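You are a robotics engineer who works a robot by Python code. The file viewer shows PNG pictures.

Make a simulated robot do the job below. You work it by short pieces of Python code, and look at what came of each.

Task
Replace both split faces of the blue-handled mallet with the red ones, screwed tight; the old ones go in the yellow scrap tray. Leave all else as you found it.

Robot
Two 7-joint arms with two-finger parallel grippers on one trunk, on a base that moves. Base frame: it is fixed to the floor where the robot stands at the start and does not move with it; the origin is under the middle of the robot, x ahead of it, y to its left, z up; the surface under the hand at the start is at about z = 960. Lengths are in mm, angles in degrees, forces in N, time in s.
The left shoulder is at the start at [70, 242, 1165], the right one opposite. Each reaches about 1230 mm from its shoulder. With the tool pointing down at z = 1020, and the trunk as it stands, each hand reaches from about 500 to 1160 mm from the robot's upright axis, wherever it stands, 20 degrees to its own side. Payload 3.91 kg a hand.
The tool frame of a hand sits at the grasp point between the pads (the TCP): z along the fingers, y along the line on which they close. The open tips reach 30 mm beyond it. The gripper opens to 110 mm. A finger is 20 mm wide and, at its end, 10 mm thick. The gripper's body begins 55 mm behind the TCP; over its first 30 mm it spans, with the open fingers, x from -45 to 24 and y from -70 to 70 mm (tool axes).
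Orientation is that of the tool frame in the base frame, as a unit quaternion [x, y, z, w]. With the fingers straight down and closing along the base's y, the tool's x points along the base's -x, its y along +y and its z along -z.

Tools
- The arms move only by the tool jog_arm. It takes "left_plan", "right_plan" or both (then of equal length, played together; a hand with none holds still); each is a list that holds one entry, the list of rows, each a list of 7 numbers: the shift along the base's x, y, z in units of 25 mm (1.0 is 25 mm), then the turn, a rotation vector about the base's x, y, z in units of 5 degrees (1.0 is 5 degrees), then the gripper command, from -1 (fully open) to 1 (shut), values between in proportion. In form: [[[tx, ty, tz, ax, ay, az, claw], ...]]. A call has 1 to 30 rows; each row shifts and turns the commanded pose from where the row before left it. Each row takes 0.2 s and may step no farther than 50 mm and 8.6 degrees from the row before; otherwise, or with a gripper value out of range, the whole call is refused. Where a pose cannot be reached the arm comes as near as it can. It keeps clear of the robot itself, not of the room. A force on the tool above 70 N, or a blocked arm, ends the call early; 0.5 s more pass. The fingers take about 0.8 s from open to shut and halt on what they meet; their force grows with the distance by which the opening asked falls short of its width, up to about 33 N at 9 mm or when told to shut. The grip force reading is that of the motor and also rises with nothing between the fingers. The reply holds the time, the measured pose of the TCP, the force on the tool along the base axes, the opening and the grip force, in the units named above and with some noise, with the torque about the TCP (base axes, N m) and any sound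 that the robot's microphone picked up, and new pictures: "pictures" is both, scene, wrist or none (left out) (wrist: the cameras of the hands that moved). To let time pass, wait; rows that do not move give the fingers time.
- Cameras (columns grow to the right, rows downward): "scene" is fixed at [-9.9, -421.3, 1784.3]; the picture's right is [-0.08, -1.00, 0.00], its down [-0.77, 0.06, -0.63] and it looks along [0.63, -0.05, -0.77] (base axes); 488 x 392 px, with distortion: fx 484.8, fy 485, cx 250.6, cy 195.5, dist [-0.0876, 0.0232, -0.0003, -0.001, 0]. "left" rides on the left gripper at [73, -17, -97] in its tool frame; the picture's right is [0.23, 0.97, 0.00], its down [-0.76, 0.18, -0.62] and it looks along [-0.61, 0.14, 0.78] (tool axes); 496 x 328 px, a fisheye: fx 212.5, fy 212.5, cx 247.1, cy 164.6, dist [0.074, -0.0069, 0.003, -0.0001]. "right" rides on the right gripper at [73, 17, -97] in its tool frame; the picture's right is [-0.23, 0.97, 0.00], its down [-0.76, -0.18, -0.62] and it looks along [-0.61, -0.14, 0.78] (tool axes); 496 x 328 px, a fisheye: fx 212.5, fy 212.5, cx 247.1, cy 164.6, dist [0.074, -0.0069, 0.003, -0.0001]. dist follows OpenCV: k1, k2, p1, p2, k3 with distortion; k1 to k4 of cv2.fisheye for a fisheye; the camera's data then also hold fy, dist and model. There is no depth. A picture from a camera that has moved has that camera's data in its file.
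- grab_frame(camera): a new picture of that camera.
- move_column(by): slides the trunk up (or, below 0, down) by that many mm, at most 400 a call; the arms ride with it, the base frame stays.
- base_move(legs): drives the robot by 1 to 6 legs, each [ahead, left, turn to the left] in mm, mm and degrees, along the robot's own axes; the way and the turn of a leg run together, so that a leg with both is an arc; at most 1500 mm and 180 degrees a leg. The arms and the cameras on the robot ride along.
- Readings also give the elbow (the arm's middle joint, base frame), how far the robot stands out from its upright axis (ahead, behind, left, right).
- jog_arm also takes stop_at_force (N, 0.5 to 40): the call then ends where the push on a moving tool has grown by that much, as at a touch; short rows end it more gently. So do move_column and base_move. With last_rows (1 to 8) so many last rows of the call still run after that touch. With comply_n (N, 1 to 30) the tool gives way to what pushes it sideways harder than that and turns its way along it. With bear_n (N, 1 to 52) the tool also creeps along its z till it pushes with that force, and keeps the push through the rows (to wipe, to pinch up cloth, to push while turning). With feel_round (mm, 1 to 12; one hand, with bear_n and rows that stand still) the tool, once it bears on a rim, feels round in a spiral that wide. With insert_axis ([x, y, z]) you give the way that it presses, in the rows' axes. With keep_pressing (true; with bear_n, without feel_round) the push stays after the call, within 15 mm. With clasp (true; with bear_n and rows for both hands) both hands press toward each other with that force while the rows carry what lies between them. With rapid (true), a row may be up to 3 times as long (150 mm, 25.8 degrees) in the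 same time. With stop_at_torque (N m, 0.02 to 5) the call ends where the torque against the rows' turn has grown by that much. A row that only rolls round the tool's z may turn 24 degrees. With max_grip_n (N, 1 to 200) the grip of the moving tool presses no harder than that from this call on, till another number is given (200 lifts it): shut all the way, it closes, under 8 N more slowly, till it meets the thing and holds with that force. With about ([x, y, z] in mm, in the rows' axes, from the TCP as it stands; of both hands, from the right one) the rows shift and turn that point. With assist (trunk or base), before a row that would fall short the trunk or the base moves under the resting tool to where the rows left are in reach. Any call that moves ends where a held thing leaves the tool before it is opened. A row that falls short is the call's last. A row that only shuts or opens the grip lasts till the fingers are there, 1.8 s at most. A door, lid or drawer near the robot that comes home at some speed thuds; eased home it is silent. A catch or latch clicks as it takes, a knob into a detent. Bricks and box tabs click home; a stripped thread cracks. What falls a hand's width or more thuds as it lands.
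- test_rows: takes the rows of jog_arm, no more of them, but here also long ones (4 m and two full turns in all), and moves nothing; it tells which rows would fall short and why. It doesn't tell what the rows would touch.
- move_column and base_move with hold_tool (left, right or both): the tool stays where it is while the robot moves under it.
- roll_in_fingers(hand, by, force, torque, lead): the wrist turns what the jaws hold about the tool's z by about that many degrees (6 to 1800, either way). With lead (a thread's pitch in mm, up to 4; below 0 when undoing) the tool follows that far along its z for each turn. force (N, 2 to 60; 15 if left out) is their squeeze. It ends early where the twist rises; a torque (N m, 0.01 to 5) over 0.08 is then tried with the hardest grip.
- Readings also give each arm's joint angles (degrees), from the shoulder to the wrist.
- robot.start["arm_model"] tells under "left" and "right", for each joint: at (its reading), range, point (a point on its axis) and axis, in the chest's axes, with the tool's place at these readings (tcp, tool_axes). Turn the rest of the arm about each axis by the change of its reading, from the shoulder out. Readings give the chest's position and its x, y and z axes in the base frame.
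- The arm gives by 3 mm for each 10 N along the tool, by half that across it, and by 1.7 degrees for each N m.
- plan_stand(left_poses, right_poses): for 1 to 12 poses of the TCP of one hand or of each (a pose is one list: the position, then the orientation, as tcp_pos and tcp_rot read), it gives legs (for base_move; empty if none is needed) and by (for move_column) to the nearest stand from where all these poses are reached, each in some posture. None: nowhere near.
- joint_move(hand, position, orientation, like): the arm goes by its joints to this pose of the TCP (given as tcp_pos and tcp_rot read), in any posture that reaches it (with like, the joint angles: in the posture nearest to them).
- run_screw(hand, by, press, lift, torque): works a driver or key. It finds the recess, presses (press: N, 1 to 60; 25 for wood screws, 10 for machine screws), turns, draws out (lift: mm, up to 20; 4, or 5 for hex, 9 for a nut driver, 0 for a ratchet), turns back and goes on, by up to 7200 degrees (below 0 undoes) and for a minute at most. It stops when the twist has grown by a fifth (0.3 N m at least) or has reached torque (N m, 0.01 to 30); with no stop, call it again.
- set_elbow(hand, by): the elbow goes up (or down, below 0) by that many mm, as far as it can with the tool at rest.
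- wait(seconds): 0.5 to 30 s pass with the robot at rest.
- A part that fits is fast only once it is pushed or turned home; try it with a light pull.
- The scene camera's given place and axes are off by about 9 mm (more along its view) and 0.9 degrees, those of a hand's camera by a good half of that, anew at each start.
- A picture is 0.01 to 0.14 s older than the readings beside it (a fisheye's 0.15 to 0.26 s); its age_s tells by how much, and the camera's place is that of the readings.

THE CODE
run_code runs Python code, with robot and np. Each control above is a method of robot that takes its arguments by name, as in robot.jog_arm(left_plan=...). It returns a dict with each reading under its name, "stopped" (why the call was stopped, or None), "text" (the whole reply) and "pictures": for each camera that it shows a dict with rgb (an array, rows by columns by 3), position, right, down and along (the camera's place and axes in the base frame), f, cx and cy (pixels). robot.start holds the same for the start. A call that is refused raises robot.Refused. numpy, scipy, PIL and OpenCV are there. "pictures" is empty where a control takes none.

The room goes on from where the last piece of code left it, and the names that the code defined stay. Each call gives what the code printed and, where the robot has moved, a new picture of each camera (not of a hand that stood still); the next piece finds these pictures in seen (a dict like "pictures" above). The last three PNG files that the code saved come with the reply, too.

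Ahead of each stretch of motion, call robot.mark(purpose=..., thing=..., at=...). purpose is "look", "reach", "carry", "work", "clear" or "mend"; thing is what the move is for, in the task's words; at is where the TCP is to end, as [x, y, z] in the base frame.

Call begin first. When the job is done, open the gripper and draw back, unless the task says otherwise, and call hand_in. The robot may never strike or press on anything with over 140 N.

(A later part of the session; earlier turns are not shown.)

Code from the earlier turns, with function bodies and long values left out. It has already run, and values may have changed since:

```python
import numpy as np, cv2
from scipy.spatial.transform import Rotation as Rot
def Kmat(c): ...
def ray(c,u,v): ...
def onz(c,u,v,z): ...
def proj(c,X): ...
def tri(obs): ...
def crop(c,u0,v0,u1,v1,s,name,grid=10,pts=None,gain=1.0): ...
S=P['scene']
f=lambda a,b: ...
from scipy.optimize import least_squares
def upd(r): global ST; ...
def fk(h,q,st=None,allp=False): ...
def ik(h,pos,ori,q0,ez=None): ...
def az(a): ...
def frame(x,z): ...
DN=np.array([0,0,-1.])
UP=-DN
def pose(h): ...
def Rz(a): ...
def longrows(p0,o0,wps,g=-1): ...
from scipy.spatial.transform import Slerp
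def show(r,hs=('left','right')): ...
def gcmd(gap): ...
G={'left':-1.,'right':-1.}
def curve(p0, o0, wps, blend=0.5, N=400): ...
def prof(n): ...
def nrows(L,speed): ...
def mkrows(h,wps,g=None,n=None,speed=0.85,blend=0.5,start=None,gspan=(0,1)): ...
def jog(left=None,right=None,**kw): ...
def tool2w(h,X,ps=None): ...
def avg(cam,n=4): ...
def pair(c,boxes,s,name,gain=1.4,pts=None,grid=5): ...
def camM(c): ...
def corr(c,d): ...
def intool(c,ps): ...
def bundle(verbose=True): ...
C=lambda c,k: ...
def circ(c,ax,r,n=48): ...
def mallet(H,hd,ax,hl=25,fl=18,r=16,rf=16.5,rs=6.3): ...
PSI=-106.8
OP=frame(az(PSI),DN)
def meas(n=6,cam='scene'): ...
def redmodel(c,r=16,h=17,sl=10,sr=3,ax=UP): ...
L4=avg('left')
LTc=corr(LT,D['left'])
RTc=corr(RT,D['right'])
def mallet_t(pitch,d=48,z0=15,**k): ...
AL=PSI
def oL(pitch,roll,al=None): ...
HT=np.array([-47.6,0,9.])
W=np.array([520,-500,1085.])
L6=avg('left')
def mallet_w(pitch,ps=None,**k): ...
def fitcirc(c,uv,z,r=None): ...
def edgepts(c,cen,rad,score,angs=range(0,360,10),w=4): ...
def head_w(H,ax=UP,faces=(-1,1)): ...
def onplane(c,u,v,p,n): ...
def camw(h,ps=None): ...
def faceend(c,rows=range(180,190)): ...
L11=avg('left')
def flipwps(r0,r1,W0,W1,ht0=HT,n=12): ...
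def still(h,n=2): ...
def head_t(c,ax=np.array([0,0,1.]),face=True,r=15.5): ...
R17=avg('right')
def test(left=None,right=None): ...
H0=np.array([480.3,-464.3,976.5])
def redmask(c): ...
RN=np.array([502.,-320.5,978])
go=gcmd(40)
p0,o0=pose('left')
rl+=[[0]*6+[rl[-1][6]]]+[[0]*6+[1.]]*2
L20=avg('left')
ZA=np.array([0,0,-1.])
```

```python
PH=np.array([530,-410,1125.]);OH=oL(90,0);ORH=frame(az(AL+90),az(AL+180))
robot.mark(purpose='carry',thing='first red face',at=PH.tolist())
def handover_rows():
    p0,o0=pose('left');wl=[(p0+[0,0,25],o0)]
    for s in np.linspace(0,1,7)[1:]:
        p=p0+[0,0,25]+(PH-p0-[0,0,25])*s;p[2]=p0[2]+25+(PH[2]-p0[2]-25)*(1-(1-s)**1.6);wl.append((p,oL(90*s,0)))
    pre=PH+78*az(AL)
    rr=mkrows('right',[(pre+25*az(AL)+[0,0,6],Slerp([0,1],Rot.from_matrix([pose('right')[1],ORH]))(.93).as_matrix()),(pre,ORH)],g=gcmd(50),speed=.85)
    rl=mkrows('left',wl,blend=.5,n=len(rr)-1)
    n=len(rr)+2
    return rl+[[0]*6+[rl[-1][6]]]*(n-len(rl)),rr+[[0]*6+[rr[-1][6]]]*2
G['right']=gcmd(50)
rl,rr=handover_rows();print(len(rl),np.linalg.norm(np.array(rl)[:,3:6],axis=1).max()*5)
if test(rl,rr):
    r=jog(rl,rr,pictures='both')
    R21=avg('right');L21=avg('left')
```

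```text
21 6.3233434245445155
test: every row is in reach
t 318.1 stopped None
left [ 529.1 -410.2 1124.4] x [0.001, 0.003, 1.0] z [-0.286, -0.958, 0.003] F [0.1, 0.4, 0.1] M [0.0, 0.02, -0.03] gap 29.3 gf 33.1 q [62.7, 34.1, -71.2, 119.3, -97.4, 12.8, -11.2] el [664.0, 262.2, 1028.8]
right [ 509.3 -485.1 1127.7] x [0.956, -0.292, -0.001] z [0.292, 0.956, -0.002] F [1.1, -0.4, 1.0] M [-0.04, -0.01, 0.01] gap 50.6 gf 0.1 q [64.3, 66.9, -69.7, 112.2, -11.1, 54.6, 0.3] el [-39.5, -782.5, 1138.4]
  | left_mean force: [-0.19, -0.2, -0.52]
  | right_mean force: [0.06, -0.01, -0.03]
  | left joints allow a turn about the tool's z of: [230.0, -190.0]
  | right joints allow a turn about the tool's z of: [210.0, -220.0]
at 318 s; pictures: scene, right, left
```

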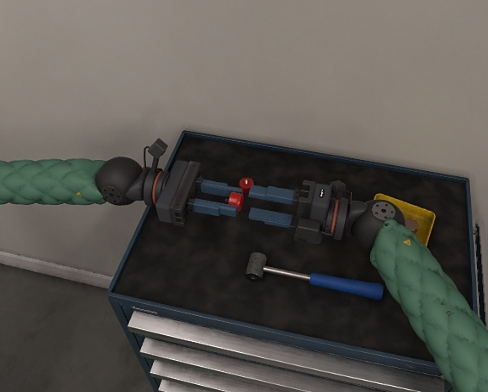

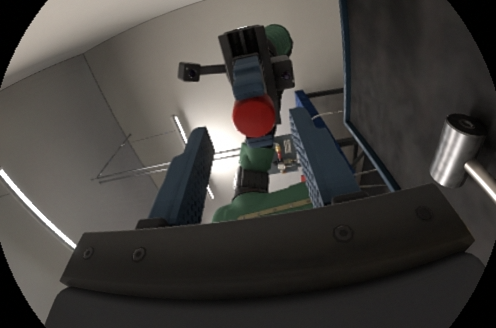

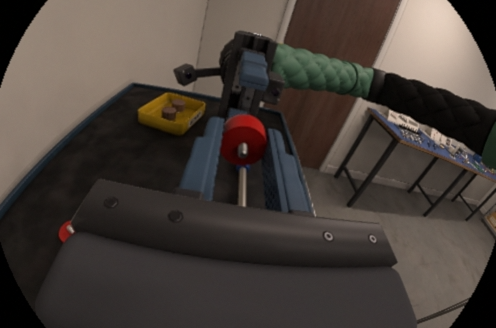

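```python
def l2r(X):
    p,o=pose('right');return (tool2w('left',X)-p)@o
def r2l(X):
    p,o=pose('left');return (tool2w('right',X)-p)@o
FM=redmodel(np.array([0,0,14.7]),r=15.4,h=18,sl=8,ax=ZA)
print('end, shoulder in right tool',l2r([[0,0,32.7],[0,0,14.7]]))
crop(R21,215,60,300,175,9,'a.png',grid=5,gain=1.3,pts=proj(RTc,l2r(FM[:96])))
fp=np.array([[x,y,z] for x in(-9.6,9.6) for y in(-35.3,-25.3,25.3) for z in(30,)]+[[x,-35.3,z] for x in(-10,10) for z in(20,10,0)])
crop(L21,200,50,300,185,8,'b.png',grid=5,gain=1.5,pts=proj(LTc,np.concatenate([r2l(fp),FM[:48]])))
```

```text
end, shoulder in right tool [[-2.7  3.1 44.7]
 [-2.9  3.2 62.7]]
at 318 s; pictures: a.png, b.png
```

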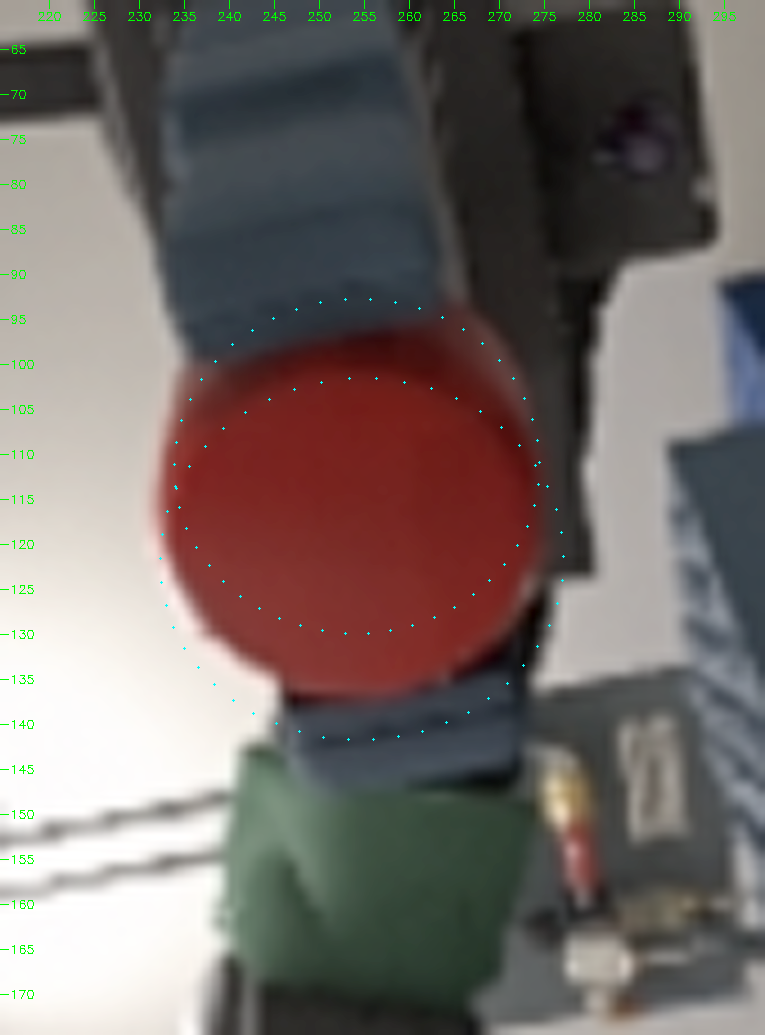

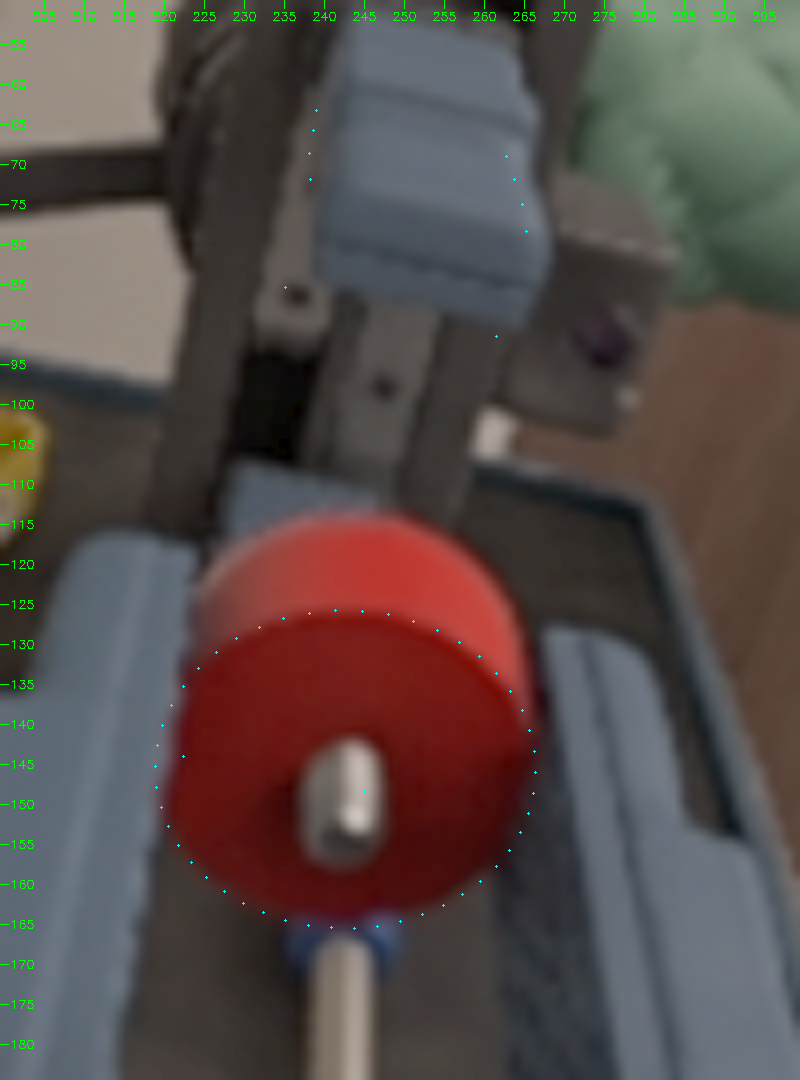

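```python
p0,o0=pose('right');tg=p0+o0@np.array([-.3,2.4,31])
robot.mark(purpose='reach',thing='first red face',at=tg.tolist())
rr=mkrows('right',[(tg,o0)],g=gcmd(42),speed=.3);rr+=[[0]*6+[rr[-1][6]]]*2
r=jog(right=rr,pictures='none')
R22=avg('right');L22=avg('left')
print('end, shoulder in right tool',l2r([[0,0,32.7],[0,0,14.7]]))
ZB=np.array([0,0,1.])
crop(R22,205,75,300,185,9,'a.png',grid=5,gain=1.5,pts=proj(RTc,redmodel(np.array([0,0,33.5]),r=15.4,h=18,sl=8,ax=ZB)[:96]))
fp=np.array([[x,0,0] for x in(21,31)])
fp=np.array([[x,y,z] for x in(21,31) for y in(-9.6,9.6) for z in(18.2,28,38)])
crop(L22,200,60,300,185,8,'b.png',grid=5,gain=1.5,pts=proj(LTc,np.concatenate([fp,FM[:48]])))
```

```text
t 319.4 stopped None
left [ 529.1 -410.3 1124.5] x [0.003, 0.003, 1.0] z [-0.288, -0.958, 0.003] F [0.4, 0.1, -0.1] M [0.0, -0.04, 0.02] gap 29.3 gf 32.6 q [62.7, 34.1, -71.2, 119.3, -97.5, 12.8, -11.1] el [664.0, 262.2, 1028.8]
right [ 518.1 -454.7 1124.6] x [0.957, -0.29, -0.001] z [0.29, 0.957, -0.002] F [0.4, 1.1, 0.3] M [0.03, 0.0, 0.03] gap 42.2 gf 0.0 q [64.2, 65.0, -70.0, 113.7, -12.3, 51.4, 1.1] el [-22.9, -782.9, 1133.5]
  | left_mean force: [-0.06, -0.41, -0.21]
  | right_mean force: [-0.18, 0.25, 0.2]
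  | right joints allow a turn about the tool's z of: [210.0, -220.0]
end, shoulder in right tool [[-2.3 -0.  13. ]
 [-2.3  0.  31. ]]
at 319 s; pictures: scene, right, left, a.png, b.png
```

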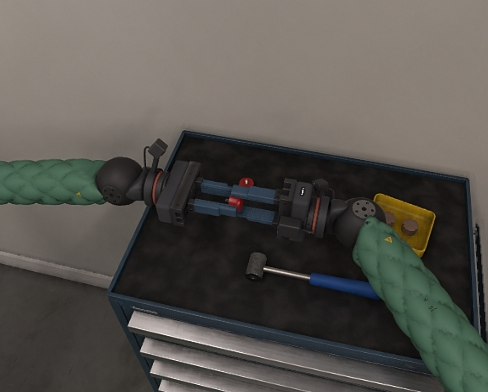

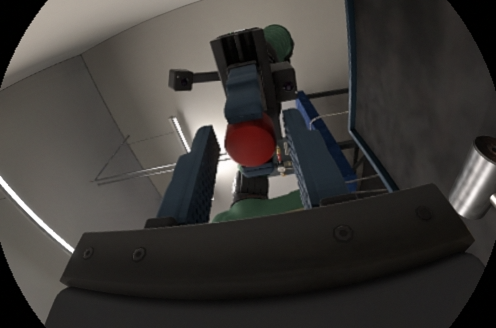

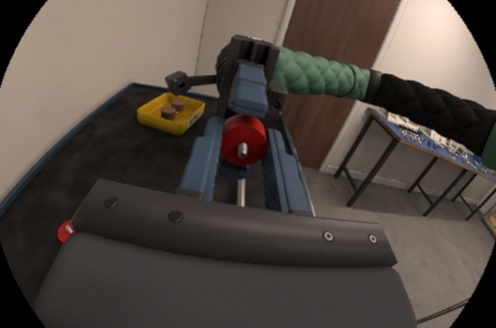

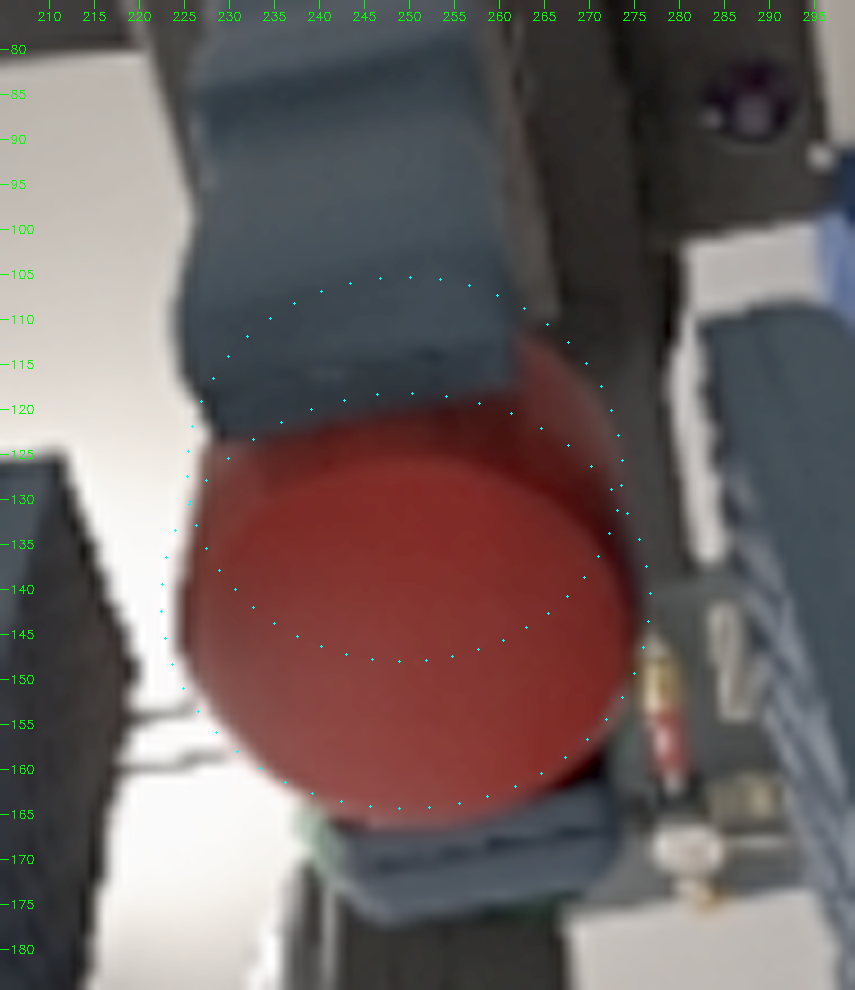

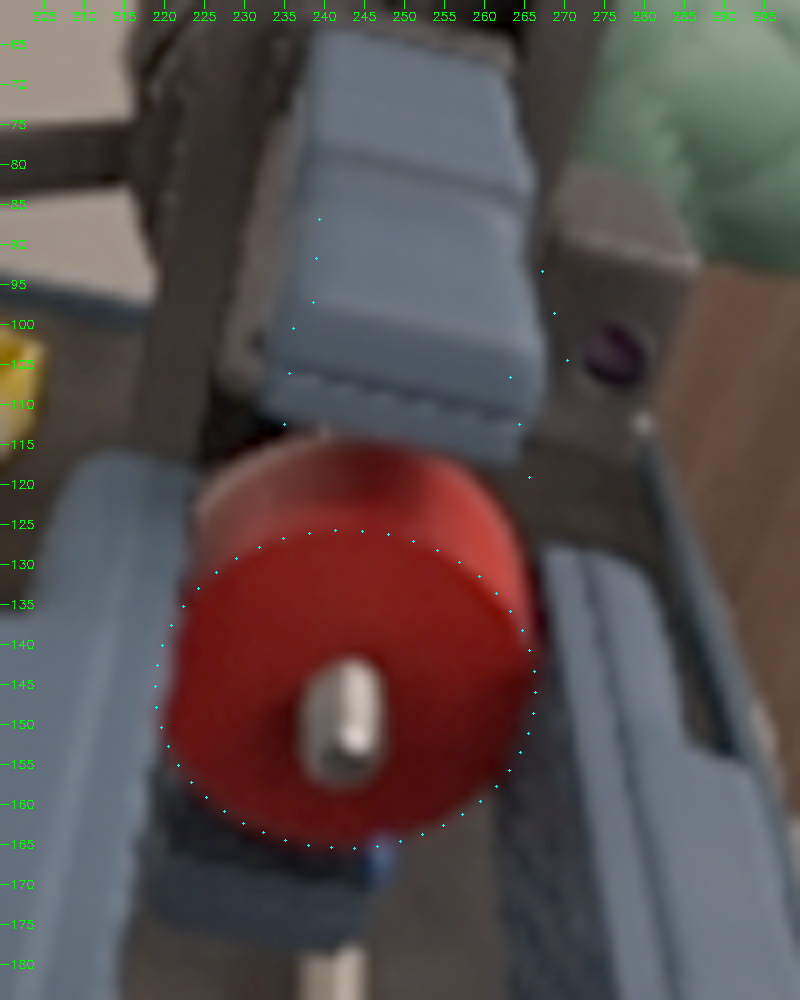

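```python
p0,o0=pose('right');d=o0@np.array([-1.2,0,0])/25;g=G['right']
r=jog(right=[[*d,0,0,0,g],[0]*6+[g],[0]*6+[1.],[0]*6+[1.],[0]*6+[1.]],pictures='none')
R23=avg('right');L23=avg('left')
crop(R23,205,75,300,185,9,'a.png',grid=5,gain=1.5,pts=proj(RTc,redmodel(np.array([0,0,33.5]),r=15.4,h=18,sl=8,ax=ZB)[:96]))
fp=np.array([[x,y,z] for x in(14.7,24.7) for y in(-9.6,9.6) for z in(18.2,28,38)])
crop(L23,200,60,300,185,8,'b.png',grid=5,gain=1.5,pts=proj(LTc,np.concatenate([fp,FM[:48]])))
```

```text
t 320.8 stopped None
left [ 529.6 -410.7 1124.2] x [0.001, 0.001, 1.0] z [-0.288, -0.958, 0.001] F [0.9, -1.6, 0.3] M [-0.08, -0.06, -0.06] gap 29.3 gf 33.3 q [62.7, 34.1, -71.2, 119.2, -97.6, 12.8, -11.0] el [664.0, 262.2, 1028.8]
right [ 517.3 -454.5 1124.4] x [0.957, -0.291, -0.003] z [0.291, 0.957, 0.001] F [-0.9, 1.3, 1.1] M [0.1, 0.02, 0.14] gap 29.3 gf 33.2 q [64.0, 65.1, -69.9, 113.9, -12.2, 51.3, 1.1] el [-25.6, -776.9, 1131.0]
  | left_mean force: [0.54, -0.16, -0.47]
  | right_mean force: [-0.28, 0.57, 0.07]
  | right joints allow a turn about the tool's z of: [210.0, -220.0]
at 321 s; pictures: scene, right, left, a.png, b.png
```

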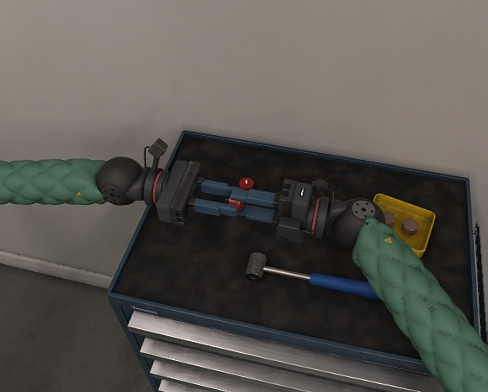

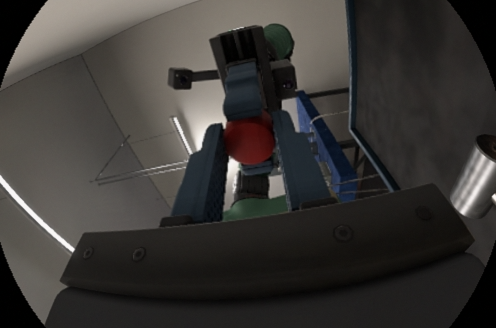

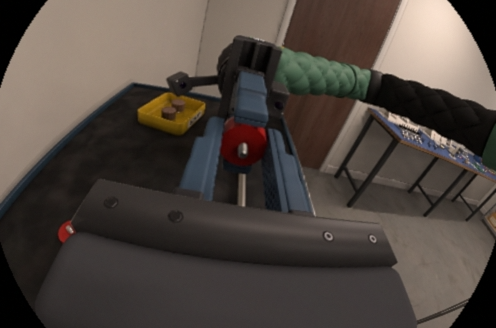

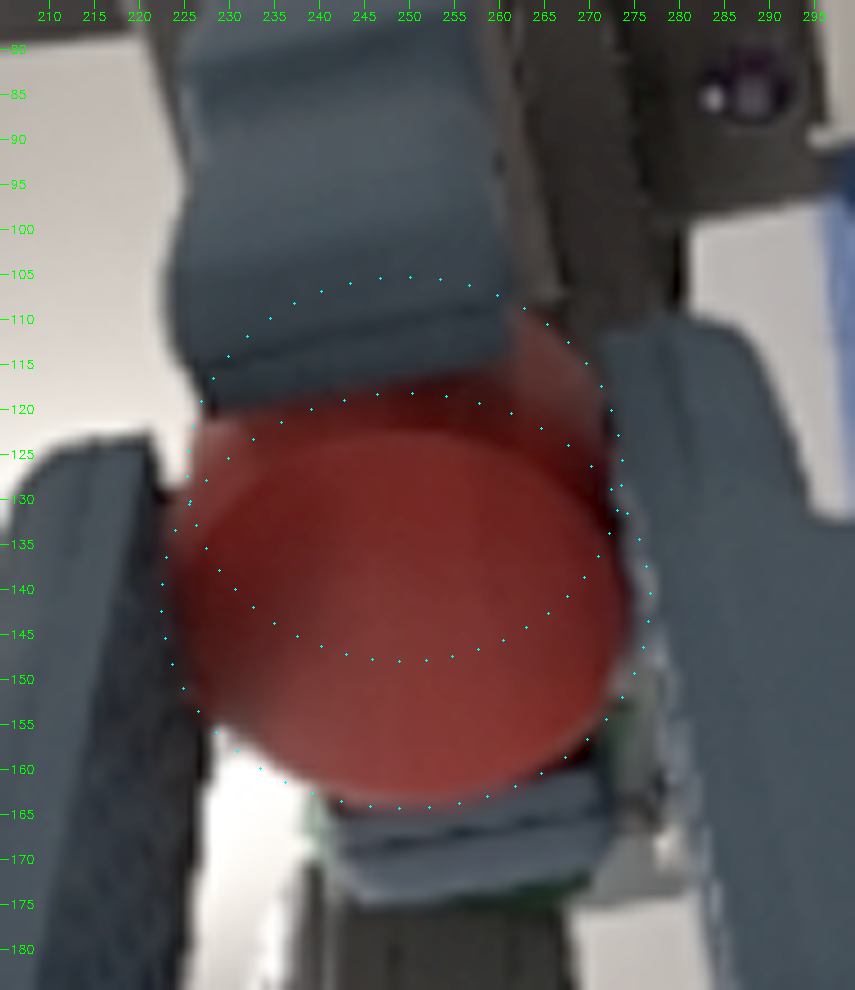

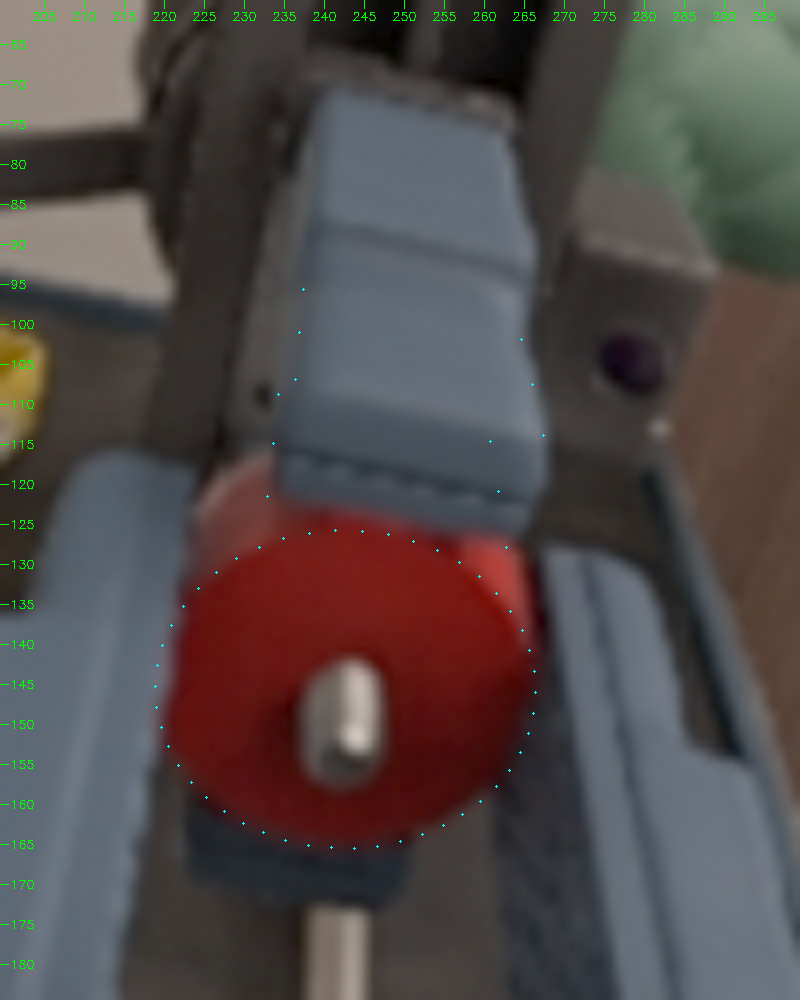

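```python
from scipy.spatial import cKDTree
def box(x,y,z,s=8): 
    g=np.meshgrid(*[np.linspace(a,b,max(2,int((b-a)/s)+1)) for a,b in(x,y,z)]);return np.stack([k.ravel() for k in g],1)
def handcloud(h,gap,extra=None):
    s=-17 if h=='left' else 17
    P_=[box((-10,10),(gap/2,gap/2+14),(-55,30),6),box((-10,10),(-gap/2-14,-gap/2),(-55,30),6),box((-45,28),(-75,75),(-120,-55),12),box((55,100),(s-20,s+20),(-130,-80),12),box((-50,50),(-50,50),(-250,-120),20)]
    if extra is not None: P_.append(extra)
    return np.concatenate(P_)
def roll_out(h,rows):
    p,o=pose(h);out=[]
    for r in rows:
        p=p+np.array(r[:3])*25;o=Rot.from_rotvec(np.radians(np.array(r[3:6])*5)).as_matrix()@o;out.append((p,o))
    return out
def clear(rl,rr,gl,gr,el=None,er=None):
    A,B=roll_out('left',rl),roll_out('right',rr);cl,cr=handcloud('left',gl,el),handcloud('right',gr,er);d=[]
    for i in range(max(len(A),len(B))):
        (p,o),(q,u)=A[min(i,len(A)-1)],B[min(i,len(B)-1)]
        d.append(int(cKDTree(cl@o.T+p).query(cr@u.T+q)[0].min()))
    return d
MAL=np.concatenate([box((-64,-32),(-42,42),(-7,25),10),box((55,192),(-16,16),(10,60),12)])
FACE=box((-15,15),(-15,15),(15,42),8)
WAITR=np.array([555,-700,1200.]);OW=frame(az(100),DN)
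def after_handover():
    go=gcmd(50);G['left']=go;G['right']=1.
    p0,o0=pose('right');q0,u0=pose('left')
    rr=[[0]*6+[1.]]*2+mkrows('right',[(p0-55*o0[:,2],o0),(WAITR,OW)],speed=.9)
    tg=np.array([466.3,-509,1030]);q1=q0-12*u0[:,2]
    wl=[(q1,u0)]
    for s in np.linspace(0,1,7)[1:]:
        p=q1+(tg-q1)*s**1.3;wl.append((p,oL(90*(1-s),0)))
    rl=[[0]*6+[go]]*3+mkrows('left',wl,g=gcmd(38),n=len(rr)-3,gspan=(.5,1))
    rl+=[[0]*6+[rl[-1][6]]]*2;rr+=[[0]*6+[1.]]*2
    return rl,rr
rl,rr=after_handover();print(len(rl),len(rr),np.linalg.norm(np.array(rl)[:,3:6],axis=1).max()*5,clear(rl,rr,50,29,None,FACE));test(rl,rr)
```

```text
26 26 5.118293354390252 [9, 9, 9, 16, 40, 46, 50, 56, 62, 69, 77, 87, 98, 109, 100, 92, 85, 80, 79, 81, 74, 59, 50, 46, 46, 46]
test: every row is in reach
at 321 s; pictures: scene
```

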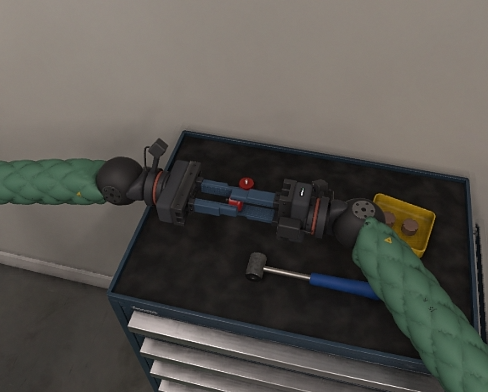

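```python
WAITR=np.array([555,-715,1200.])
rl,rr=after_handover()
robot.mark(purpose='reach',thing='blue-handled mallet',at=[466,-509,992])
r=jog(rl,rr,pictures='both')
L24=avg('left');R24=avg('right')
def mal_pts(H,psi,hl=24): 
    hd=az(psi);ax=az(psi+90)
    return np.concatenate([circ(H+s*hl*ax,ax,16.3) for s in(-1,1)]+[circ(H+hd*d,hd,6,16) for d in(16,40,70,103)])
crop(L24,180,20,310,210,6,'a.png',gain=1.4,pts=proj(camw('left'),mal_pts(H0,PSI)))
crop(R24,205,75,300,185,9,'b.png',grid=5,gain=1.5,pts=proj(RTc,redmodel(np.array([0,0,33.5]),r=15.4,h=18,sl=8,ax=ZB)[:96]))
```

```text
t 327.6 stopped None
left [ 466.4 -508.  1031.1] x [-0.291, -0.957, -0.002] z [0.004, 0.001, -1.0] F [-0.3, -0.4, 0.7] M [0.0, 0.02, 0.02] gap 38.2 gf 0.0 q [93.7, 3.7, -94.2, 96.8, -87.6, 85.6, 11.0] el [654.8, -39.6, 1266.6]
right [ 553.2 -713.8 1199.9] x [-0.178, 0.984, -0.006] z [0.006, -0.005, -1.0] F [0.0, -0.5, 0.1] M [-0.04, 0.0, -0.03] gap 29.3 gf 33.2 q [98.2, 57.8, -83.1, 95.4, -85.2, 102.8, -86.9] el [61.5, -780.4, 1282.1]
  | left_mean force: [0.17, -0.18, -0.11]
  | right_mean force: [0.15, -0.07, -0.23]
  | left joints allow a turn about the tool's z of: [180.0, -160.0]
  | right joints allow a turn about the tool's z of: [260.0, -80.0]
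at 328 s; pictures: scene, right, left, a.png, b.png
```

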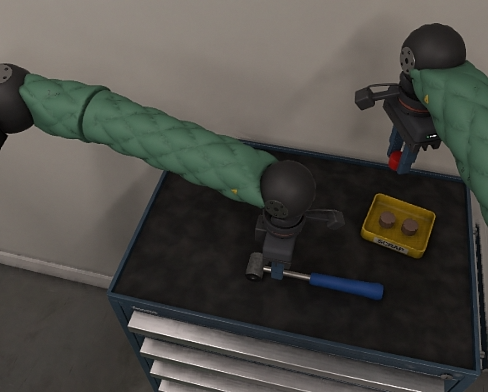

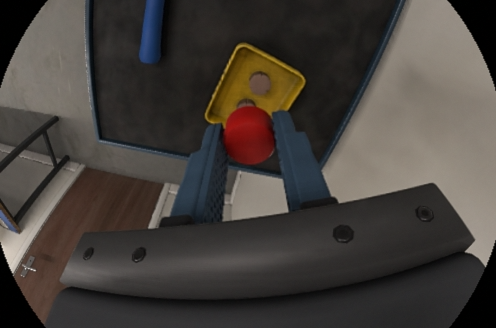

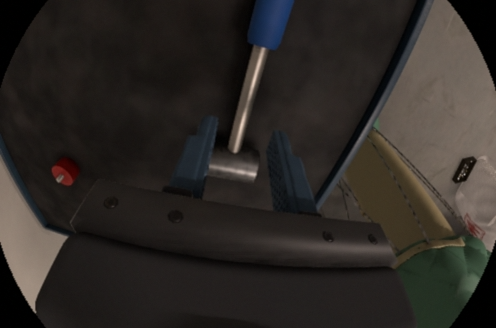

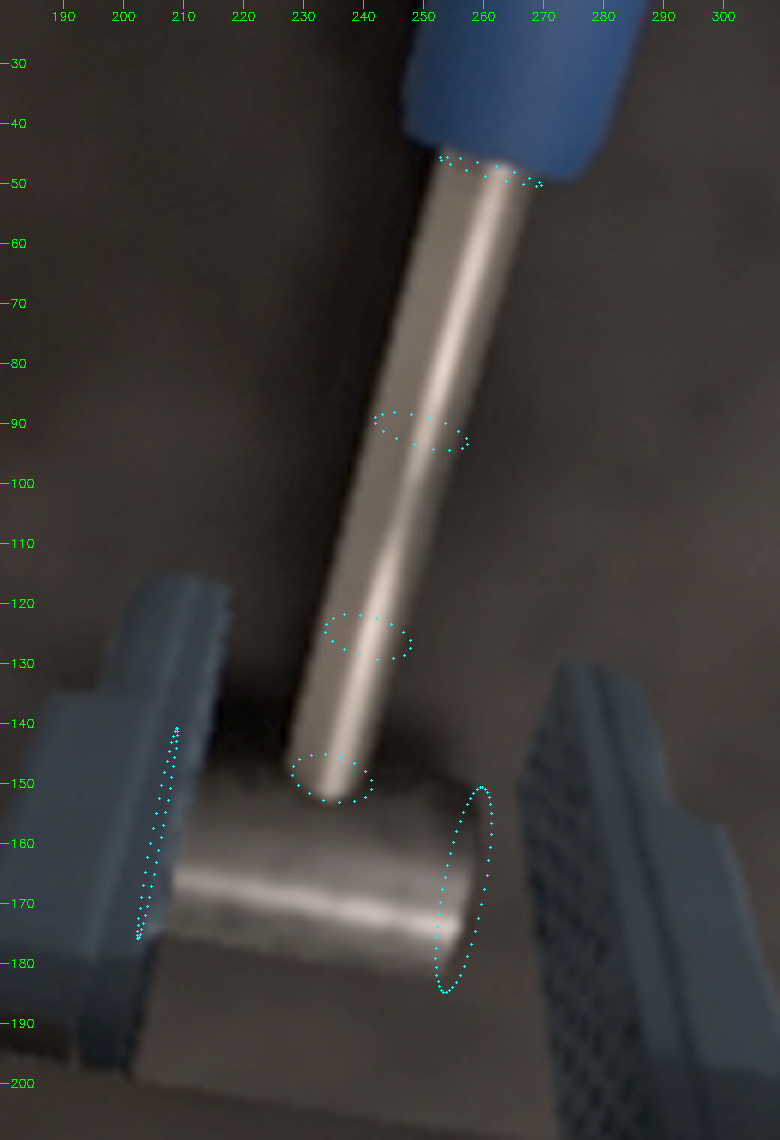

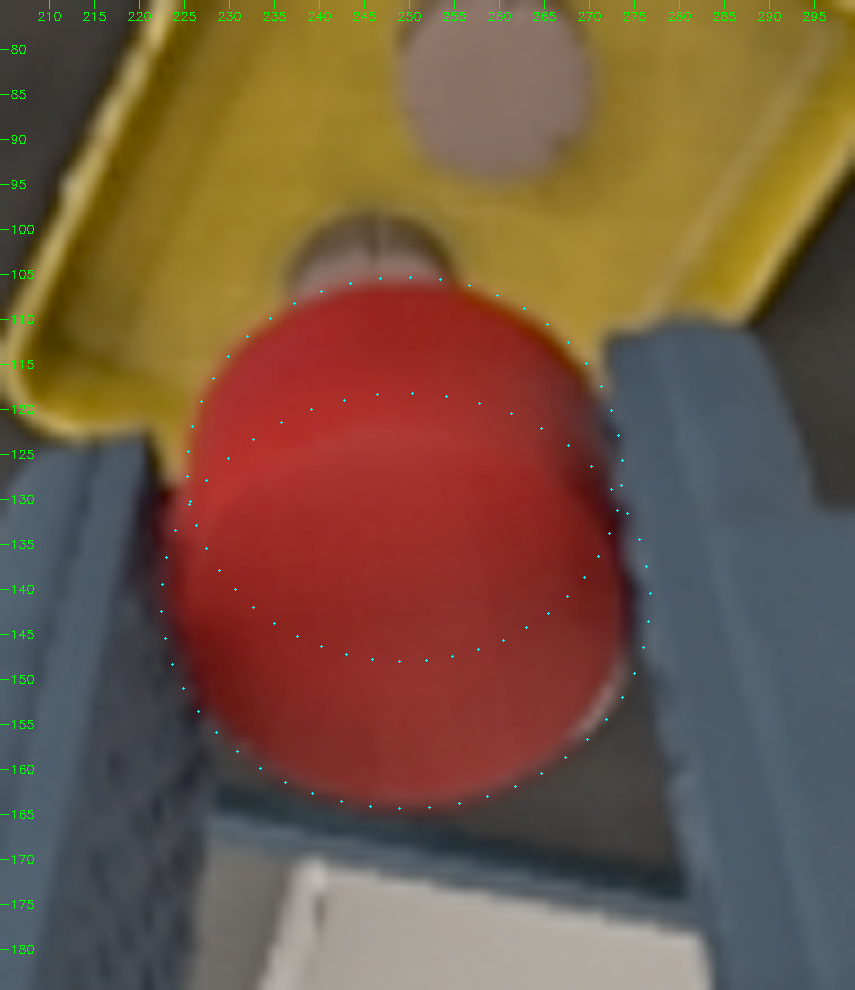

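```python
rl=mkrows('left',[(np.array([466.0,-509.5,992.3]),OP)],g=gcmd(30),speed=.4)
rl+=[[0]*6+[rl[-1][6]]]+[[0]*6+[1.]]
r=jog(rl,pictures='none')
L25=avg('left');pair(L4,[(L4,180,0,320,230),(L25,180,0,320,230)],4,'a.png',grid=10)
def present_rows(roll,ht=HT):
    p0,o0=pose('left');oe=oL(90,roll);pe=W-oe@ht;p1=p0+[0,0,25]
    wl=[(p1,oL(5,0))]
    for s in np.linspace(0,1,9)[1:]:
        p=p1+(pe-p1)*s;p[2]=p1[2]+(pe[2]-p1[2])*(1-(1-s)**2.2);wl.append((p,oL(5+85*s,roll*s)))
    G['left']=1.
    return mkrows('left',wl,blend=.5,speed=.85)
rl=present_rows(90)
rr=[[0]*6+[1.]]*10+mkrows('right',[(W+[0,-1,122],OW)],n=len(rl)-10)
rl+=[[0]*6+[1.]]*2;rr+=[[0]*6+[1.]]*2
print(len(rl),clear(rl,rr,10,29,MAL,FACE));test(rl,rr)
```

```text
t 329.1 stopped None
left [ 466.9 -508.6  991.1] x [-0.292, -0.956, 0.005] z [-0.008, -0.003, -1.0] F [0.5, 0.0, 0.7] M [0.01, -0.01, -0.04] gap 9.7 gf 33.4 q [92.1, 3.5, -96.4, 96.3, -89.1, 82.9, 10.7] el [656.2, -41.1, 1243.5]
right [ 553.4 -713.8 1199.8] x [-0.178, 0.984, -0.006] z [0.006, -0.005, -1.0] F [1.0, 0.1, -0.4] M [0.0, 0.03, 0.0] gap 29.3 gf 32.9 q [98.3, 57.7, -83.1, 95.3, -85.1, 102.9, -86.9] el [62.8, -777.7, 1279.4]
  | left_mean force: [0.31, 0.3, -0.13]
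  | right_mean force: [-0.1, 0.35, -0.43]
  | left joints allow a turn about the tool's z of: [180.0, -160.0]
23 [65, 72, 86, 102, 116, 126, 135, 146, 152, 157, 156, 151, 142, 127, 102, 79, 60, 46, 40, 38, 38, 38, 38]
test: every row is in reach
at 329 s; pictures: scene, left, a.png
```

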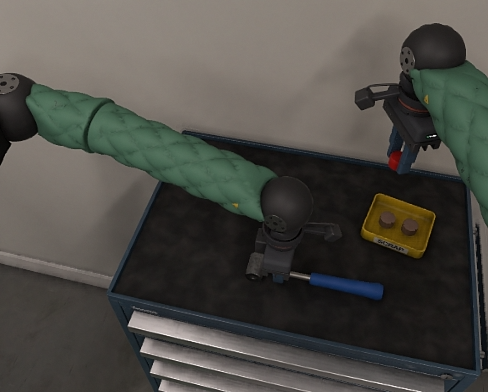

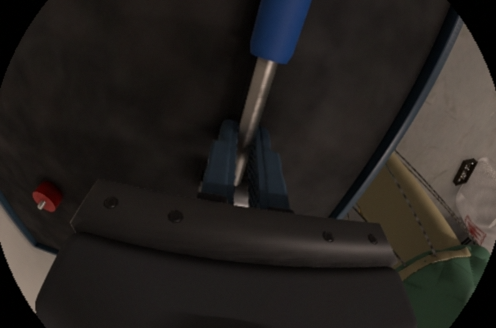

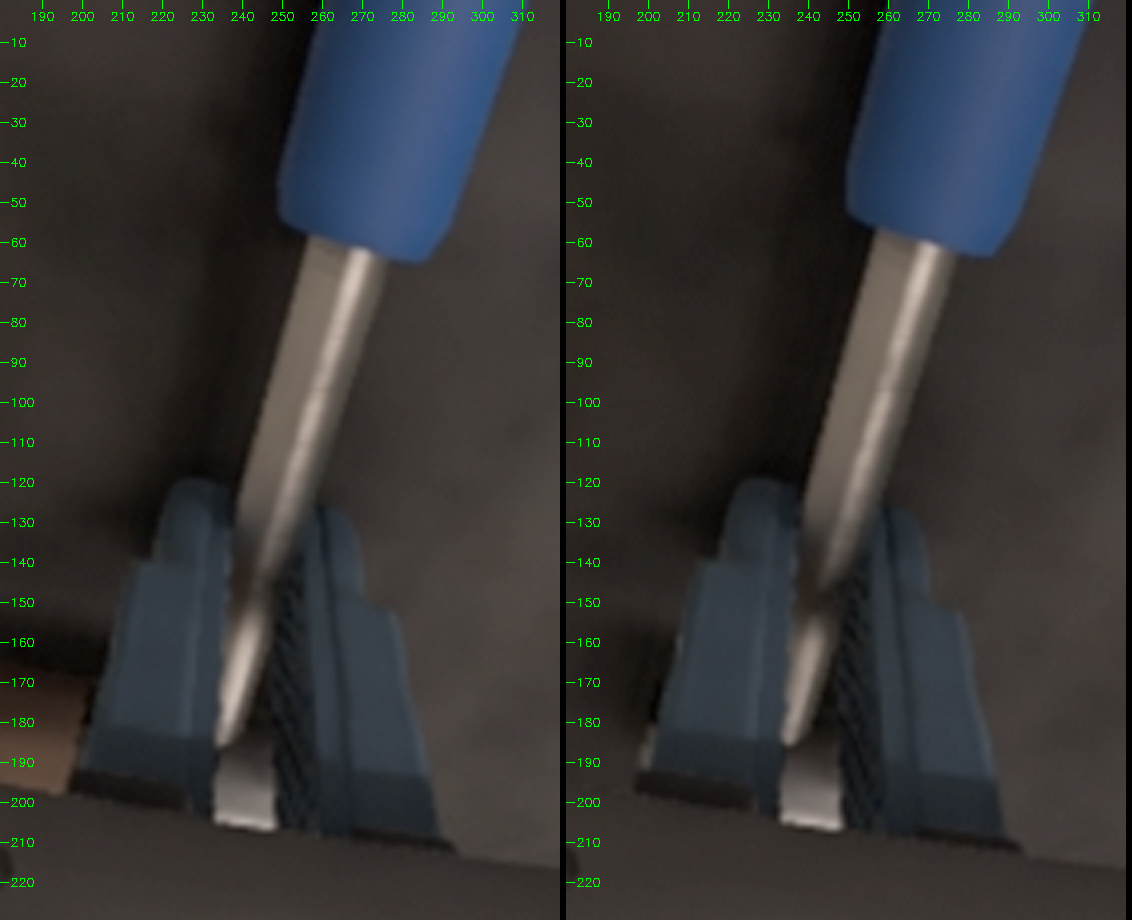

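```python
robot.mark(purpose='carry',thing='first red face',at=(W+[0,0,62]).tolist())
r=jog(rl,rr,pictures='both')
R26=avg('right');L26=avg('left')
c=l2r(HT+[0,-24,0])[0];print(c)
crop(R26,215,55,290,125,14,'a.png',gain=1.6,grid=5,pts=proj(RTc,np.concatenate([head_t(c,face=False),circ(c,ZB,3,12)])))
pair(L6,[(L11,130,0,320,230),(L26,130,0,320,230)],4,'b.png',grid=10)
```

```text
t 334.1 stopped None
left [ 477.5 -477.2 1085. ] x [-0.957, 0.29, 0.005] z [-0.29, -0.957, -0.004] F [-0.5, -0.3, -3.8] M [0.04, -0.34, 0.03] gap 9.8 gf 32.6 q [64.9, 26.3, -79.0, 116.1, -136.0, 9.8, -65.2] el [670.6, 185.7, 1027.1]
right [ 521.9 -501.8 1209.3] x [-0.176, 0.984, 0.0] z [0.0, 0.0, -1.0] F [0.2, 0.1, 0.5] M [0.0, 0.0, -0.06] gap 29.3 gf 32.8 q [98.7, 52.8, -80.9, 114.6, -78.8, 102.1, -61.7] el [107.2, -764.2, 1291.7]
  | left_mean force: [-0.41, 0.0, -4.52]
  | right_mean force: [0.01, -0.2, -0.39]
  | left joints allow a turn about the tool's z of: [140.0, -290.0]
  | right joints allow a turn about the tool's z of: [240.0, -110.0]
[  2.3  -1.  100.6]
at 334 s; pictures: scene, right, left, a.png, b.png
```

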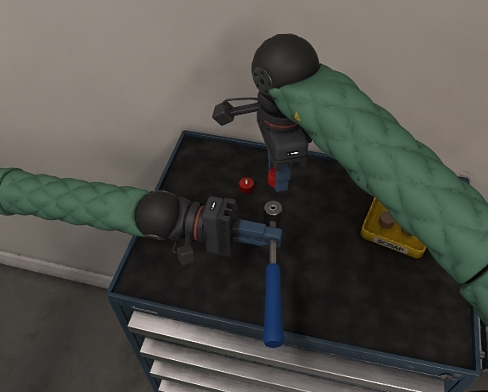

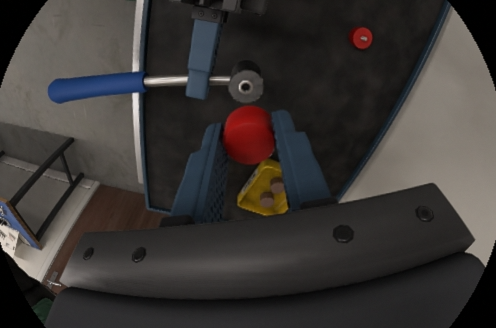

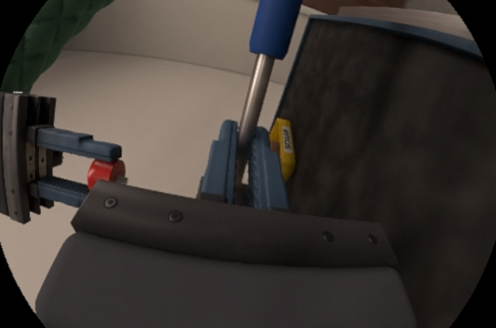

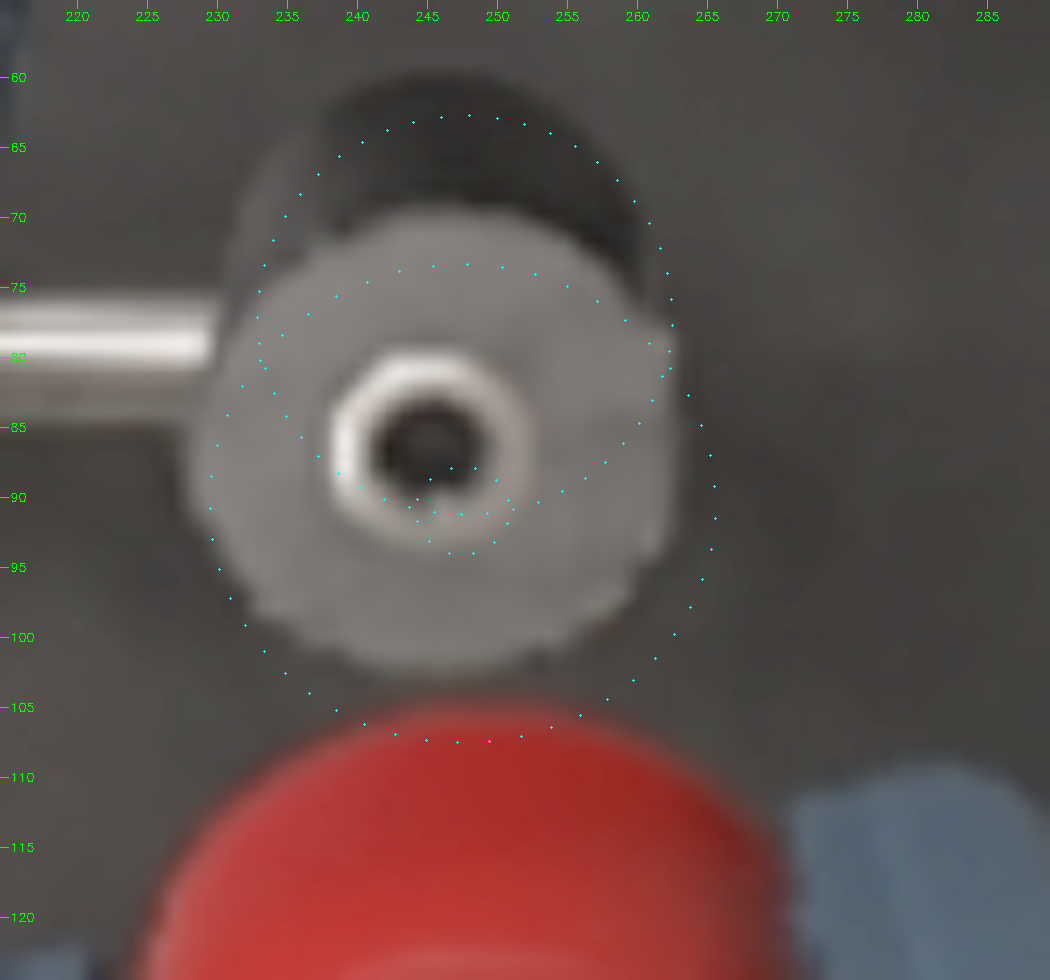

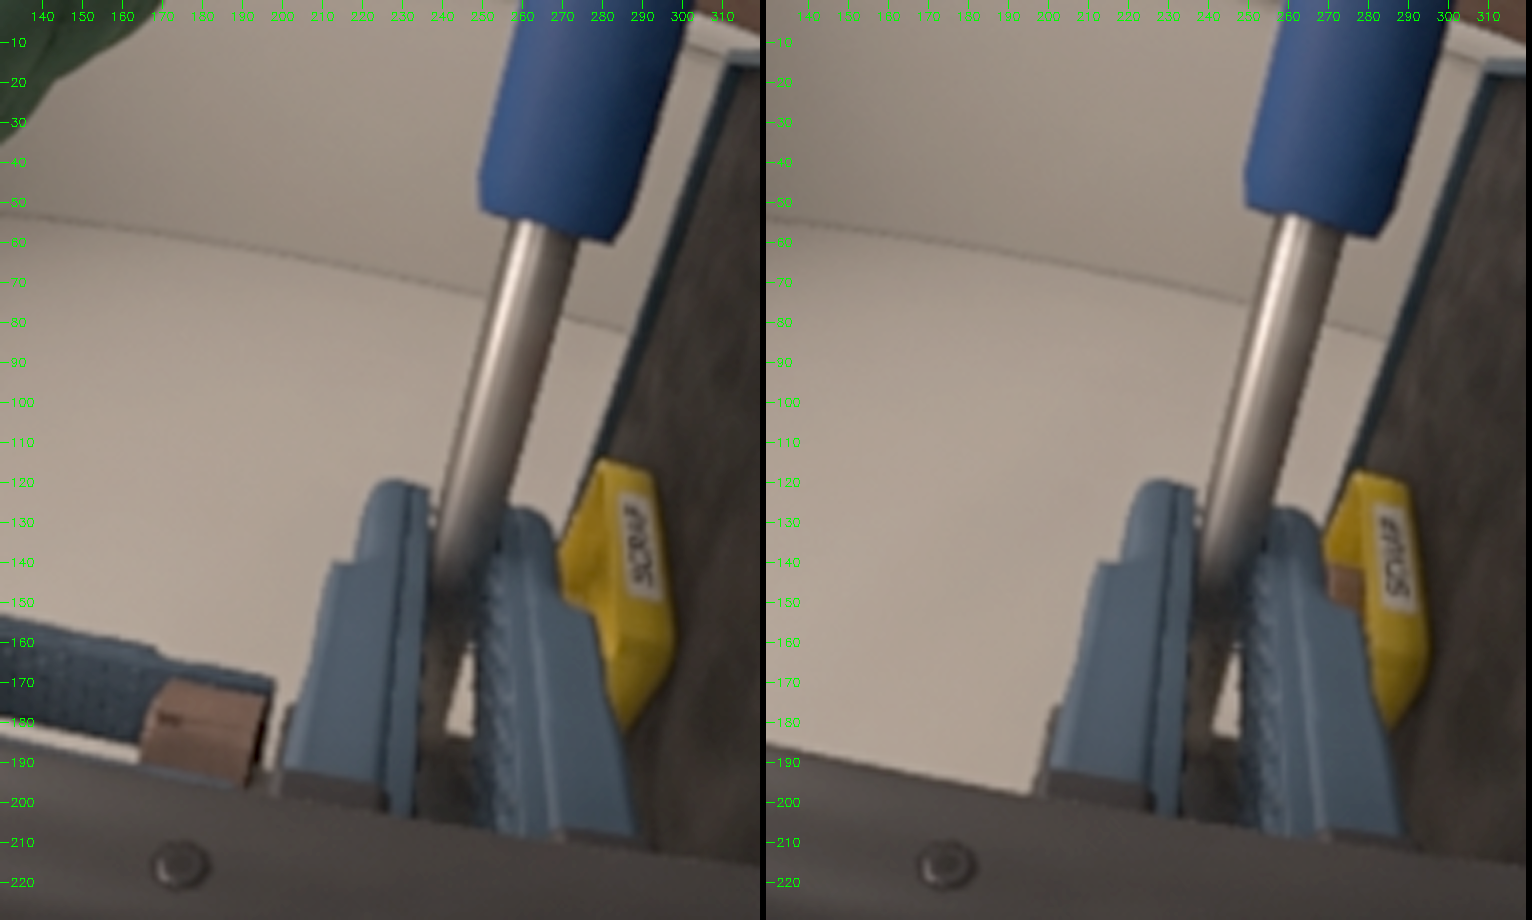

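```python
def fit_head(c,topuv,botuv,z):
    # top rim points on the plane z; the visible far arc of the bottom rim on z+48
    t=fitcirc(c,topuv,z)[0];X=np.array([onz(c,u,v,z+47) for u,v in botuv])[:,:2]
    b=least_squares(lambda p:np.linalg.norm(X-p,axis=1)-t[2],t[:2]).x;return t,b
gray=lambda a:a.mean(2)
Et=edgepts(R26,(245.3,86.2),16.8,gray,angs=list(range(0,160,12))+list(range(250,320,10)),w=2.5)
Eb=edgepts(R26,(246,73.5),14,lambda a:-a.mean(2),angs=range(245,345,10),w=2.5)
for z in(100,103,106): print(z,fit_head(RTc,Et,Eb,z),onz(RTc,245.3,86.5,z))
crop(R26,215,55,290,125,10,'a.png',gain=1.6,grid=5,pts=np.concatenate([Et,Eb]))
FR=redmodel(np.array([.4,0,33.3]),r=15.4,h=18,sl=8,ax=ZB)
crop(L26,70,135,140,200,14,'b.png',gain=1.3,grid=5,pts=proj(LTc,r2l(FR)))
```

```text
100 (array([ 6.9, -1.5, 15.4]), array([ 7.2, -1.7])) [  7.   -1.9 100. ]
103 (array([ 6. , -1.7, 15.6]), array([ 6.4, -1.9])) [  6.1  -2.2 103. ]
106 (array([ 5.1, -2. , 15.9]), array([ 5.6, -2.1])) [  5.2  -2.4 106. ]
at 334 s; pictures: a.png, b.png
```

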